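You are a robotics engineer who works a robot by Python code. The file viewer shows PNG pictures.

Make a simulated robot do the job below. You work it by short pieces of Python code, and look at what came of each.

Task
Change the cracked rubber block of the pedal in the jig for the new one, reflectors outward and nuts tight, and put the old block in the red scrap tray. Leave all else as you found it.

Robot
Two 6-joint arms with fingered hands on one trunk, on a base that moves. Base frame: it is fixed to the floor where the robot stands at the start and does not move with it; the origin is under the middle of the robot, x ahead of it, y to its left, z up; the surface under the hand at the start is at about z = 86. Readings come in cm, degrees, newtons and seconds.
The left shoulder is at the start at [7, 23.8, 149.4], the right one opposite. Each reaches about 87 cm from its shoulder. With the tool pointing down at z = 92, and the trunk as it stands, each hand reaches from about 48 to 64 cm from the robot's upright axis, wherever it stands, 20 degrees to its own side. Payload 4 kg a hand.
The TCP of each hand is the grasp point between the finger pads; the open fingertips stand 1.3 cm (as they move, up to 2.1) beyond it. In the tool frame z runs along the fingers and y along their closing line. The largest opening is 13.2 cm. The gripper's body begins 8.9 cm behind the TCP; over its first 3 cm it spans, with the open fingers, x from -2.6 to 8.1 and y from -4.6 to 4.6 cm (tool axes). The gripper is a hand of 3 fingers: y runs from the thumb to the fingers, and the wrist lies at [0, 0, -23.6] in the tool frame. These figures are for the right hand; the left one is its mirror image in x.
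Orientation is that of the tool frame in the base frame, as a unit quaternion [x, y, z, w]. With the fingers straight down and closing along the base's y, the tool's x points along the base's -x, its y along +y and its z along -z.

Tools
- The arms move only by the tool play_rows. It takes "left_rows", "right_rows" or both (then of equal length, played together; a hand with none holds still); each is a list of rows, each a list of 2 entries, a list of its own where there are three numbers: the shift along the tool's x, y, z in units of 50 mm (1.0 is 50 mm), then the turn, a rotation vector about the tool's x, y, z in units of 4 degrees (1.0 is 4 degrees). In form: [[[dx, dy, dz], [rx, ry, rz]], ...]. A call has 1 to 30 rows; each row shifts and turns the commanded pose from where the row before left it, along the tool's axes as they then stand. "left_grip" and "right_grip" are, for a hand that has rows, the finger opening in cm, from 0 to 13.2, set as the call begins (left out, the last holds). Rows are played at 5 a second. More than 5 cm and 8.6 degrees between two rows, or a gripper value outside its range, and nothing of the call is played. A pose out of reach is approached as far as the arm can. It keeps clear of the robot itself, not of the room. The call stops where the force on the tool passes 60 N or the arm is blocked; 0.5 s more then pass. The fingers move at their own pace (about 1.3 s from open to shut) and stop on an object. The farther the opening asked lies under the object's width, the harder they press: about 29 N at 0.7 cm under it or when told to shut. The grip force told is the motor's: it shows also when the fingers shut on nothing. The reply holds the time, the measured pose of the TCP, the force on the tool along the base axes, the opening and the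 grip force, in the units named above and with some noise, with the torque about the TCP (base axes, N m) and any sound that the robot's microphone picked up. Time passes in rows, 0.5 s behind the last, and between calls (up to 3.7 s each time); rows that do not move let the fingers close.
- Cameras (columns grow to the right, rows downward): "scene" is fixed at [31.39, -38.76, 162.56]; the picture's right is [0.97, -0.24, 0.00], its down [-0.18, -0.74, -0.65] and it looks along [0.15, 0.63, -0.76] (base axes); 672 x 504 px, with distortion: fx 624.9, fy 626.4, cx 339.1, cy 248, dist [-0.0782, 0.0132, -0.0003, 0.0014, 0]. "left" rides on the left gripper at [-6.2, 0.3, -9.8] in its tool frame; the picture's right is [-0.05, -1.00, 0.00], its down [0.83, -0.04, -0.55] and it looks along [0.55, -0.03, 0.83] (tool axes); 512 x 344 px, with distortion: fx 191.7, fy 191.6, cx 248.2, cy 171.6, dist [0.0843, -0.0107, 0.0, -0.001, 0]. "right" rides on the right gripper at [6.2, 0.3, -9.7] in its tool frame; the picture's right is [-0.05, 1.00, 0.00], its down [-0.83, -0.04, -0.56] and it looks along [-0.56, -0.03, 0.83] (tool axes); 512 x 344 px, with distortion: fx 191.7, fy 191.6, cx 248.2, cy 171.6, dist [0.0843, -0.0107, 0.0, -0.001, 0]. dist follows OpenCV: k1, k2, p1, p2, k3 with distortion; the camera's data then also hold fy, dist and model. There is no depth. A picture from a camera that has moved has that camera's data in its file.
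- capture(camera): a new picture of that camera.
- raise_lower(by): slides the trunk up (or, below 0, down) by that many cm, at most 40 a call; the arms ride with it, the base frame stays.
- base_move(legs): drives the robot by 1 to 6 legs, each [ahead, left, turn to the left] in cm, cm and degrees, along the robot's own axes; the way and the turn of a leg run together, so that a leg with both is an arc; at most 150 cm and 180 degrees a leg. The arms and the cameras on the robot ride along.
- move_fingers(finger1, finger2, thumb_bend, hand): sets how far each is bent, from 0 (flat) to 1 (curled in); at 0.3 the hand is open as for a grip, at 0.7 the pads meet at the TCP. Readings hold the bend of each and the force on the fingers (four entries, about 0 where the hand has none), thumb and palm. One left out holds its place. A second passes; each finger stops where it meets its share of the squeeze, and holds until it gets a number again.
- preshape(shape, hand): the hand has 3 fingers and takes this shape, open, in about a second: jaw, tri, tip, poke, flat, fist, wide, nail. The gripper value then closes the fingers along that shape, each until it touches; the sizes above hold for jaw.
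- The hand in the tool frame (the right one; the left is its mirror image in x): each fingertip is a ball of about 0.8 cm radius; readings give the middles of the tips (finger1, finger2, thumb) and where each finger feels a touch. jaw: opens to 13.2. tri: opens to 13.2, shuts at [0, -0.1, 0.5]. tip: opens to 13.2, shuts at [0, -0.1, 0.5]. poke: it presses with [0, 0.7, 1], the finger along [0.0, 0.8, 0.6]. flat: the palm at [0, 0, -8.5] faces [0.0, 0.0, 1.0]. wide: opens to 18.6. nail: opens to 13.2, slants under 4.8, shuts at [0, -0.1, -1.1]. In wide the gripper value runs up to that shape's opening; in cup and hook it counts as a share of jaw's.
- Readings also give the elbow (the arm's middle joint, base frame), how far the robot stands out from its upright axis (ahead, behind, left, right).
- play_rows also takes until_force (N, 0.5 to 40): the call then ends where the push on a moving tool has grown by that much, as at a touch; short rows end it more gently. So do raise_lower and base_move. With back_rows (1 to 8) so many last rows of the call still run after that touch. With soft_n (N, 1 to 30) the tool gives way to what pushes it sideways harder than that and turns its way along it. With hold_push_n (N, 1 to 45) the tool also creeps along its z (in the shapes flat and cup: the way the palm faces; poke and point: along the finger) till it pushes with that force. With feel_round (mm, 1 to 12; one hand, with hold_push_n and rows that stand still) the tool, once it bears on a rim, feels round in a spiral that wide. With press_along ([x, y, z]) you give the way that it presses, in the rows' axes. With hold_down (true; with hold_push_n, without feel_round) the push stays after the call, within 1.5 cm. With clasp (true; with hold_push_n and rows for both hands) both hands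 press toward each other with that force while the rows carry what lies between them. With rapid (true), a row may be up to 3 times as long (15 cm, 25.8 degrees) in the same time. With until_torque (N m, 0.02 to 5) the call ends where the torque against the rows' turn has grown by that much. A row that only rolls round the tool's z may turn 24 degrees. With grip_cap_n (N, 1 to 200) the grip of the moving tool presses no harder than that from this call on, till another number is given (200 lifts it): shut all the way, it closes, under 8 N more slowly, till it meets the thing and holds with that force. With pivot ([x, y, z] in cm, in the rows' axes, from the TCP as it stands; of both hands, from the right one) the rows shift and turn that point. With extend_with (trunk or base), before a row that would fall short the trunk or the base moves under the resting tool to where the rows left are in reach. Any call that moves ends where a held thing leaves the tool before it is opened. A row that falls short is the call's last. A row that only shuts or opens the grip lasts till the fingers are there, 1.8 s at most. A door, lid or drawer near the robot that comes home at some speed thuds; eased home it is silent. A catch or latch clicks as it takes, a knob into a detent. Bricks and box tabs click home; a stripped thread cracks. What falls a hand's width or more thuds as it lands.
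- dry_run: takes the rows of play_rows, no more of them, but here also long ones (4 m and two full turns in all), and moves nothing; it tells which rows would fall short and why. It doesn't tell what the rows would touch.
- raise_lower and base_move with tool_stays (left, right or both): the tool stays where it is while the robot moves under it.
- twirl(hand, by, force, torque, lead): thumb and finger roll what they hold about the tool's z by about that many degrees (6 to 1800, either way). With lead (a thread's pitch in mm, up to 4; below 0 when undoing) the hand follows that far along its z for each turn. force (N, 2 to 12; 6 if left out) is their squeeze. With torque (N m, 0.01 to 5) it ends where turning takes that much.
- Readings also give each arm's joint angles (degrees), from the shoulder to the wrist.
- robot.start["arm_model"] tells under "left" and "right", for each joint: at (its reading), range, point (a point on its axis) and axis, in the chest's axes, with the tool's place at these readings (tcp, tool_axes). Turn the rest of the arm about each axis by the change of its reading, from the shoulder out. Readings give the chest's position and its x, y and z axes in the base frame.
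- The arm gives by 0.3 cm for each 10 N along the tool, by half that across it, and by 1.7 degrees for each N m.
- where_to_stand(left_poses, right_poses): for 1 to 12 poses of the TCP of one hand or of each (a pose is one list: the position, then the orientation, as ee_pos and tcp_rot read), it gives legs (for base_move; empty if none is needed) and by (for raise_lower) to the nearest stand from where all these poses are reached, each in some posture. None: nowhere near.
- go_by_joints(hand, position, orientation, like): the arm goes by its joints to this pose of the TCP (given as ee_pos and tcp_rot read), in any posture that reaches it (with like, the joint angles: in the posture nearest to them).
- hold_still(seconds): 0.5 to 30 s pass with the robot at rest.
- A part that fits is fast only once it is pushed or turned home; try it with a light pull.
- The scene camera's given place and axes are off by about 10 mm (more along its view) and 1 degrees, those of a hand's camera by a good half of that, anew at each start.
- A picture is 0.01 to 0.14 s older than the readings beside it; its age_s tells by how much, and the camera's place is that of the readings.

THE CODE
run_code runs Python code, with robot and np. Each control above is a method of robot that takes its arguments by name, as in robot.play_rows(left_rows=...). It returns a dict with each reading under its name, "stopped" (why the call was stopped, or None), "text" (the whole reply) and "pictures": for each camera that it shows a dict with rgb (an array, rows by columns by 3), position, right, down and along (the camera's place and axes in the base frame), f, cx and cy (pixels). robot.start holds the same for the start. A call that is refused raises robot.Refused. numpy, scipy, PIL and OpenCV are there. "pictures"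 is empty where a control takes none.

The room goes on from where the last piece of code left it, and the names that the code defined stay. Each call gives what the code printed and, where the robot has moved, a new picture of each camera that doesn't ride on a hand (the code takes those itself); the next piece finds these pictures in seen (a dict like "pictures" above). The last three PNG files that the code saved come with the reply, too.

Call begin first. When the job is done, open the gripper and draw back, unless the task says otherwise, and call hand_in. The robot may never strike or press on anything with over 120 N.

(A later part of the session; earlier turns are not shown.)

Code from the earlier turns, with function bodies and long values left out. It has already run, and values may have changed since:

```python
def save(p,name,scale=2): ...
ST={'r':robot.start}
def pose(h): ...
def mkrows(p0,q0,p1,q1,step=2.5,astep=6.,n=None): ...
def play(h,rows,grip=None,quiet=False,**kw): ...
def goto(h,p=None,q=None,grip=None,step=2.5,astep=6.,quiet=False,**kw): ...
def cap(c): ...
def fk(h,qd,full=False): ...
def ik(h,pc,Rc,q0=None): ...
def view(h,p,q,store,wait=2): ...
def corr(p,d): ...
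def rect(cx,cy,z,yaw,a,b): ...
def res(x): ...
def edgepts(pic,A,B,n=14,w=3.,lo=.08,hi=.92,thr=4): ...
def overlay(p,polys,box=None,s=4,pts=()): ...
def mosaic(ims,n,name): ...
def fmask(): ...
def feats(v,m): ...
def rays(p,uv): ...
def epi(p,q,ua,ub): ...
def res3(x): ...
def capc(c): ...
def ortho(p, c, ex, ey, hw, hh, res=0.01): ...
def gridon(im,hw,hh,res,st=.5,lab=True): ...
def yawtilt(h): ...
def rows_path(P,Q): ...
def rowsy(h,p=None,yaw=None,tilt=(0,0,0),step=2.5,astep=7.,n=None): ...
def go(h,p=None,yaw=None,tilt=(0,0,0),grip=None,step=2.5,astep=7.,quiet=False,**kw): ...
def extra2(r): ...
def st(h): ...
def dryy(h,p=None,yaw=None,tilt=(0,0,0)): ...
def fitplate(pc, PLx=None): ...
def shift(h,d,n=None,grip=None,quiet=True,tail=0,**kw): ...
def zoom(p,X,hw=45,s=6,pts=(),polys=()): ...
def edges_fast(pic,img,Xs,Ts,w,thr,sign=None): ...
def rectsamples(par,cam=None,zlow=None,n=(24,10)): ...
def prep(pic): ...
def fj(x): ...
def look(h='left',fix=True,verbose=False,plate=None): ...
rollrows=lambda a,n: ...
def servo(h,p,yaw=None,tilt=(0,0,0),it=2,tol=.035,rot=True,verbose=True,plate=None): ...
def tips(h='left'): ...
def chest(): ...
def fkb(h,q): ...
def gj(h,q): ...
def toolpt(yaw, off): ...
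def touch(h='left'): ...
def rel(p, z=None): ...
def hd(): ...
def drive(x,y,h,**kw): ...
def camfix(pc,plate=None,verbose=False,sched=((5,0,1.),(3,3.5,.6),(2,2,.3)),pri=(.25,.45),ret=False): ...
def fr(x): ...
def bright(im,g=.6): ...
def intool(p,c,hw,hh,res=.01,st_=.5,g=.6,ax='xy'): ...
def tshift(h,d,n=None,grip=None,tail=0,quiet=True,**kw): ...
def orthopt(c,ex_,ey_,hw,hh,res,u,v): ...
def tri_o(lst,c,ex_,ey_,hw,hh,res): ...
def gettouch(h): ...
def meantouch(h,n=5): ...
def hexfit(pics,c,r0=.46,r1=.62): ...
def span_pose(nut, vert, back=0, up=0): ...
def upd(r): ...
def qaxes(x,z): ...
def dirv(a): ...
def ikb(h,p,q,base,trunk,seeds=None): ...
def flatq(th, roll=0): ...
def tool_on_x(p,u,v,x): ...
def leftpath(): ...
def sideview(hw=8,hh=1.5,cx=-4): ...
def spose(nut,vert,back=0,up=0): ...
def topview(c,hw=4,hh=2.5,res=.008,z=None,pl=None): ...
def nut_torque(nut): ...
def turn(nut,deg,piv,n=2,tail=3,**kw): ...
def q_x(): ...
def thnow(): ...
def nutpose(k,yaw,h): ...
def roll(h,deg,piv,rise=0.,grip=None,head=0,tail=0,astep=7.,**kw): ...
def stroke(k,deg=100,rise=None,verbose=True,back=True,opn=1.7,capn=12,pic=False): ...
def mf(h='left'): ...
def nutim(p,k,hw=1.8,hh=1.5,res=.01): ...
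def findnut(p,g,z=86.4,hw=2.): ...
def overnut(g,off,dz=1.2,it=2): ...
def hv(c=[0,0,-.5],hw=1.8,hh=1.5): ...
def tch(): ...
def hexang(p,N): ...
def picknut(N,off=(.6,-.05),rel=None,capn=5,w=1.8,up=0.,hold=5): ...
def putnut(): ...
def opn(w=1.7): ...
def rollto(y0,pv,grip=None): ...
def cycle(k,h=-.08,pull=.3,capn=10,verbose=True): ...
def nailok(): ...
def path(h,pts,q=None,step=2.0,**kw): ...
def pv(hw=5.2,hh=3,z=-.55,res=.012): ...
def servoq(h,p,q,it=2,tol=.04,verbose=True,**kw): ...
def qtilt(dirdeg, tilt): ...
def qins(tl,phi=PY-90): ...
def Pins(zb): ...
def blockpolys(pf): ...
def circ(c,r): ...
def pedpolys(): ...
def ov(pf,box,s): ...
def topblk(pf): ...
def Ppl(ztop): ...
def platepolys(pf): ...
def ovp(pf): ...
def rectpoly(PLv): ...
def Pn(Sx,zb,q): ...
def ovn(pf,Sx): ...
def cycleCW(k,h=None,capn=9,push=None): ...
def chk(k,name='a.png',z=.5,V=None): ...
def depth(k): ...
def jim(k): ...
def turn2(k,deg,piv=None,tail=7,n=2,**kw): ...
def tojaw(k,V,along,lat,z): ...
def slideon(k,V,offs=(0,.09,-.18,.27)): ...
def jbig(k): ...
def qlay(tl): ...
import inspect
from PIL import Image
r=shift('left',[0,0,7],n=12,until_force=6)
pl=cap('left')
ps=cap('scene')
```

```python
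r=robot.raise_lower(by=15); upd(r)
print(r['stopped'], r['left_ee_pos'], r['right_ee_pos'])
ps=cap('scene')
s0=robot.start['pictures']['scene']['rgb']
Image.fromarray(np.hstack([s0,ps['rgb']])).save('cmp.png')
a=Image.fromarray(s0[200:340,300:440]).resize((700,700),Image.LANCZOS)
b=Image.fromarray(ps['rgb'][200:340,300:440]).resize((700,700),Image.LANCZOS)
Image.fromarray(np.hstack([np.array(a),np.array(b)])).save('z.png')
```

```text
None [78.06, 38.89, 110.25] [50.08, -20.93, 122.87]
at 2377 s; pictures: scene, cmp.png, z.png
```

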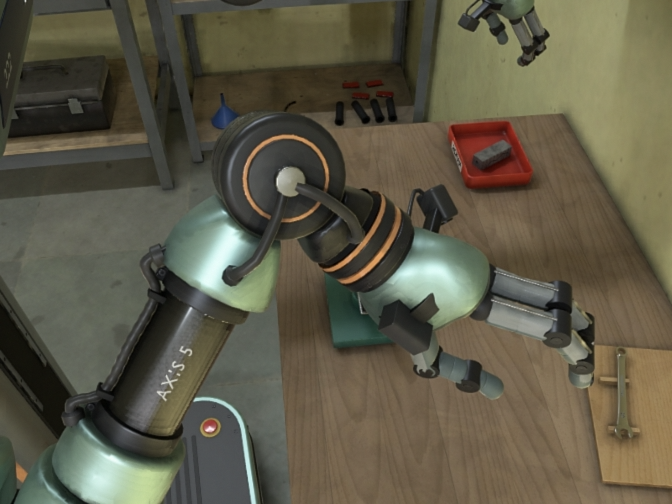

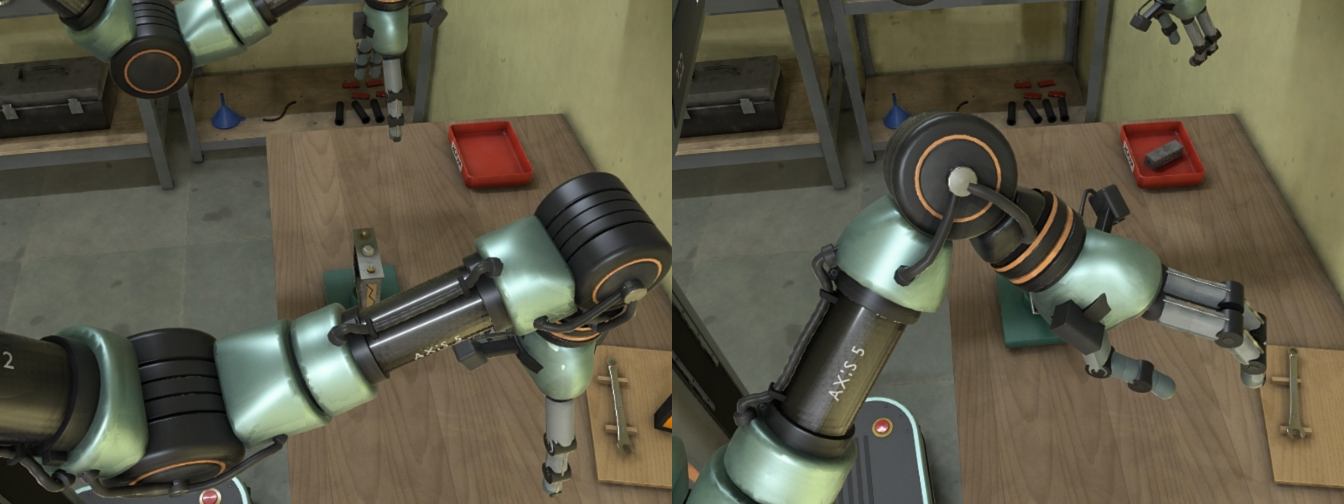

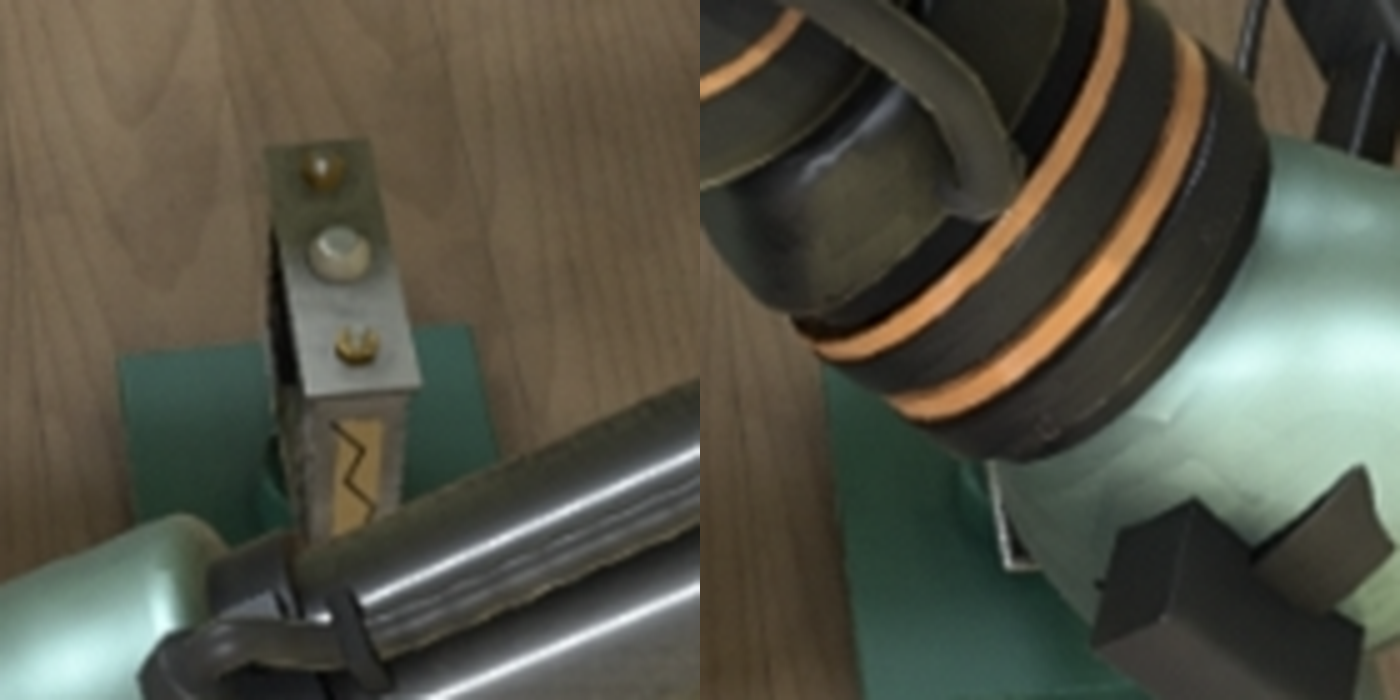

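```python
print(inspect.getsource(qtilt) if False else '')
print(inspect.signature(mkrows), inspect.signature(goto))
print(pose('left'),pose('right'))
for p,q in (([50,36,110],qtilt(-50,25)),([48,34,108],qtilt(-70,25)),([55,38,112],qtilt(-40,30))):
    try:
        rows=mkrows('left',np.array(p,float),q)
        d=robot.dry_run(left_rows=rows[:30])
        print(p,len(rows),d['text'][:300])
    except Exception as e: print('err',e)
```

```text
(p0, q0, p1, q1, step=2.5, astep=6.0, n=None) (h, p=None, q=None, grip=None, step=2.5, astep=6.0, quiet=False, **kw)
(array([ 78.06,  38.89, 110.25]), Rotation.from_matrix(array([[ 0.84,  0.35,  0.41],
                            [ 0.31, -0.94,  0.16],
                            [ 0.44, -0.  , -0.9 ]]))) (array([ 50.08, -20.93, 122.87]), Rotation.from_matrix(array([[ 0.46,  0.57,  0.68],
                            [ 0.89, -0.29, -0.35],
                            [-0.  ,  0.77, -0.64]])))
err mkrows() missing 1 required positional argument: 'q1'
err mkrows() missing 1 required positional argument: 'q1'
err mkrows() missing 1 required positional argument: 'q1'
at 2377 s; pictures: none, as the robot has not moved
```

```python
p0,q0=pose('left')
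for p,q in (([50,36,110],qtilt(-50,25)),([48,34,108],qtilt(-70,25)),([55,38,112],qtilt(-40,30))):
    try:
        rows=mkrows(p0,q0,np.array(p,float),q)
        d=robot.dry_run(left_rows=rows[:30])
        print(p,len(rows),d['text'][:300])
    except Exception as e: print('err',e)
p0,q0=pose('right')
rows=mkrows(p0,q0,p0+np.array([-3,-18,0]),q0)
print(robot.dry_run(right_rows=rows)['text'][:300])
```

```text
[50, 36, 110] 12 every row is in reach
left fingertips at the last pose, as now bent (base frame): [[47.3, 34.9, 109.1], [48.7, 33.2, 110.1], [52.3, 37.7, 109.7]]
[48, 34, 108] 16 every row is in reach
left fingertips at the last pose, as now bent (base frame): [[45.1, 33.8, 107.1], [45.9, 31.8, 108.1], [50.7, 34.8, 107.7]]
[55, 38, 112] 11 every row is in reach
left fingertips at the last pose, as now bent (base frame): [[52.6, 36.4, 111.1], [54.2, 35.1, 112.3], [57.0, 40.0, 111.8]]
right hand would fall short: row 2, 3, 4, 5, 6, 7, 8 (row 2: the arm can't take that pose from this posture; short by 0.6 cm and 0.0 degrees; the last pose is in reach with the trunk moved by -35.0 cm; with extend_with the robot looks for a place from which the rows are in reach)
right fingertips at
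at 2377 s; pictures: scene
```

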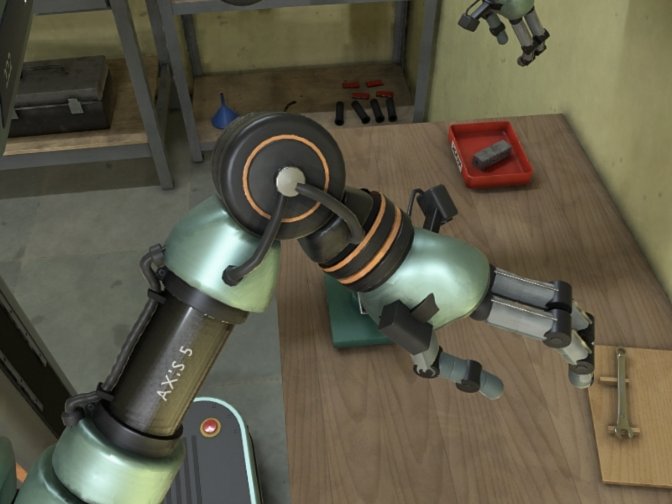

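```python
goto('left',np.array([48,34,108.]),qtilt(-70,25),grip=8,quiet=True)
print(ST['r']['stopped'],ST['r']['left_ee_pos'],ST['r']['left_elbow'])
robot.hold_still(seconds=0.5)
pl=cap('left'); save(pl,'l.png',2)
```

```text
None [47.83, 33.9, 107.95] [16.23, 44.81, 114.44]
at 2382 s; pictures: scene, l.png
```

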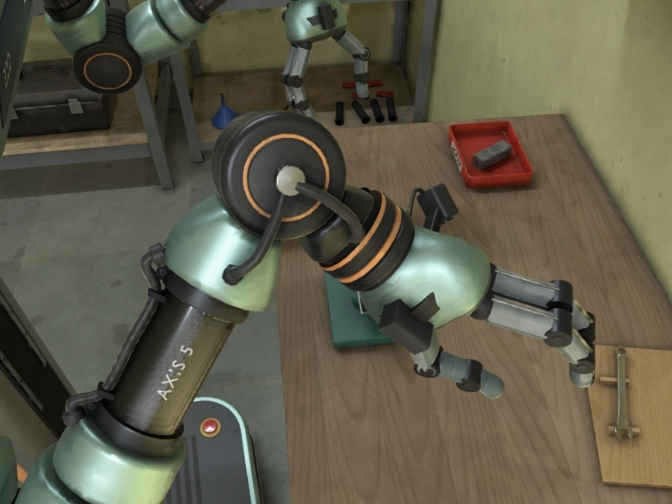

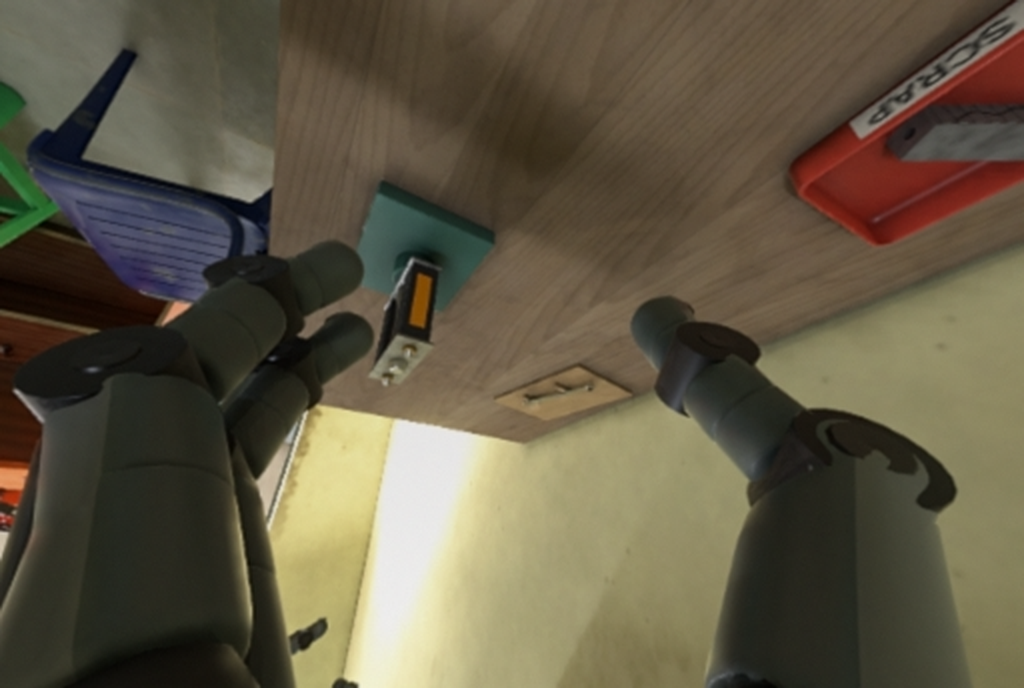

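```python
a=Image.fromarray(pl['rgb'][105:215,150:260]).rotate(180).resize((770,770),Image.LANCZOS); a.save('l.png')
p0,q0=pose('right')
tgt=np.array([52,-29,110.])
rows=mkrows(p0,q0,tgt,q0)
d=robot.dry_run(right_rows=rows)['text']; print(d[:300])
if d.startswith('every row'):
    goto('right',tgt,q0,grip=8,quiet=True)
    print(ST['r']['stopped'],ST['r']['right_ee_pos'],ST['r']['right_elbow'])
ps=cap('scene')
a=Image.fromarray(s0[200:340,300:440]).resize((700,700),Image.LANCZOS)
b=Image.fromarray(ps['rgb'][200:340,300:440]).resize((700,700),Image.LANCZOS)
Image.fromarray(np.hstack([np.array(a),np.array(b)])).save('z.png')
```

```text
every row is in reach
right fingertips at the last pose, as now bent (base frame): [[55.0, -29.2, 112.6], [53.9, -31.3, 112.6], [50.0, -27.9, 106.7]]
None [51.98, -28.94, 109.98] [6.0, -31.13, 124.24]
at 2384 s; pictures: scene, l.png, z.png
```

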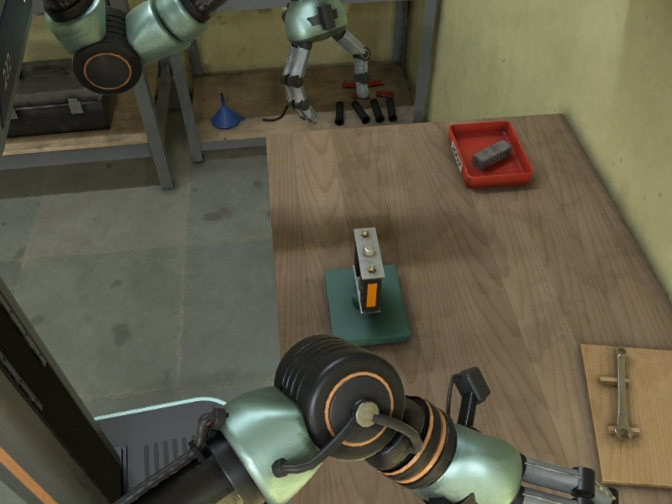

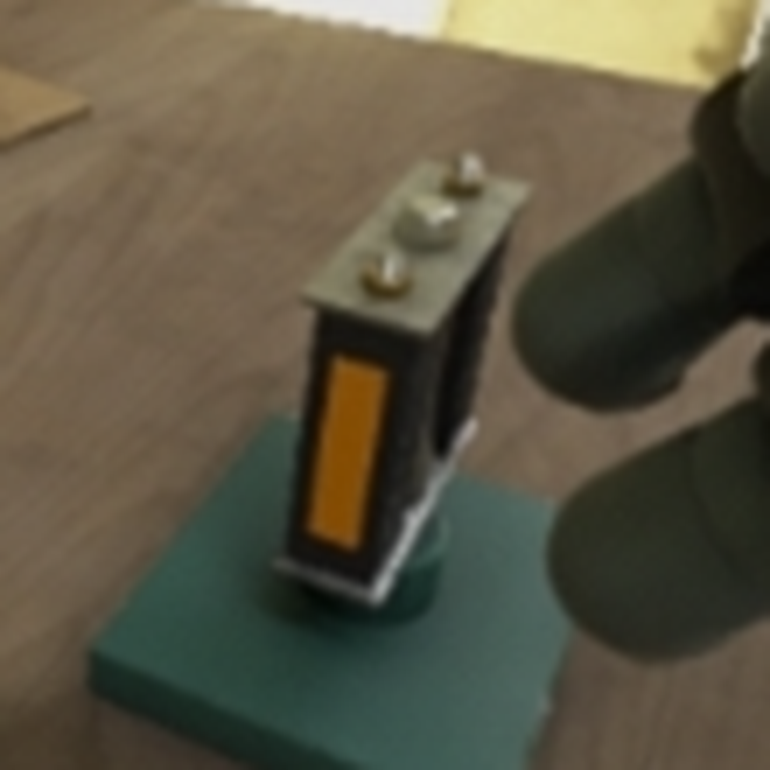

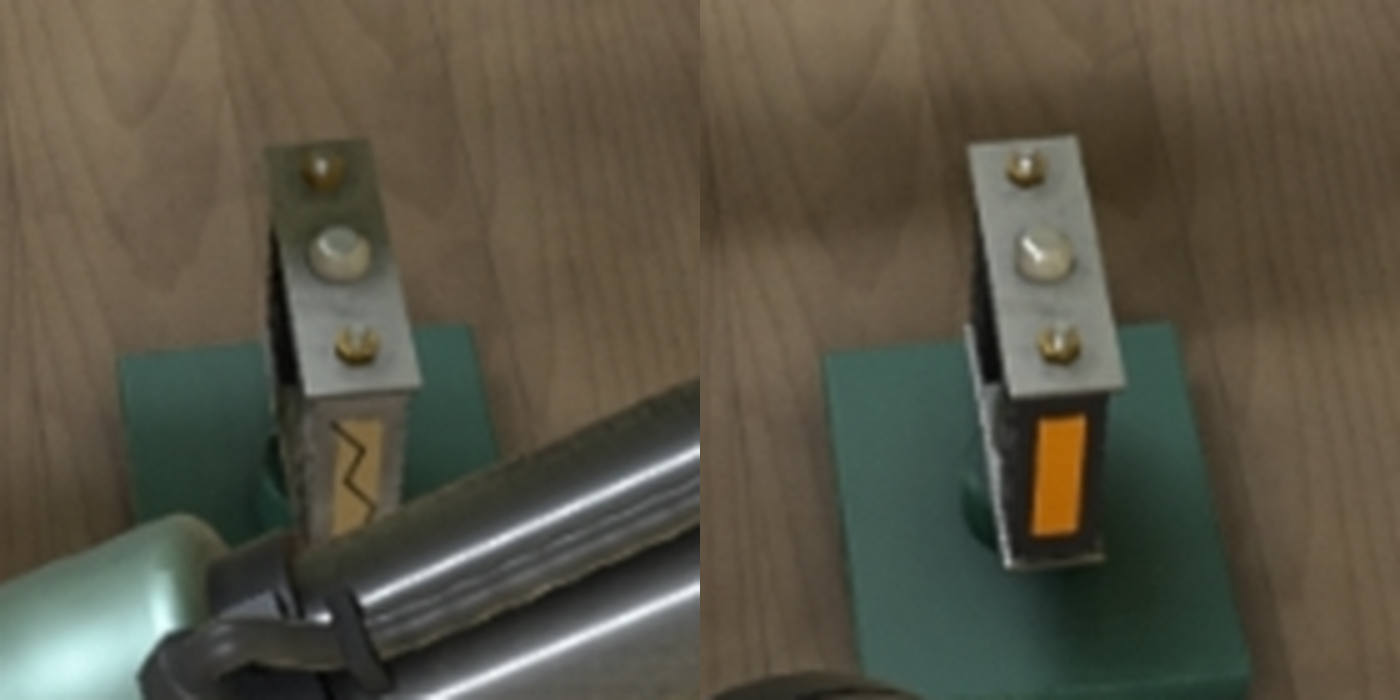

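Request:
hand_in()

```text
Handed in.
```

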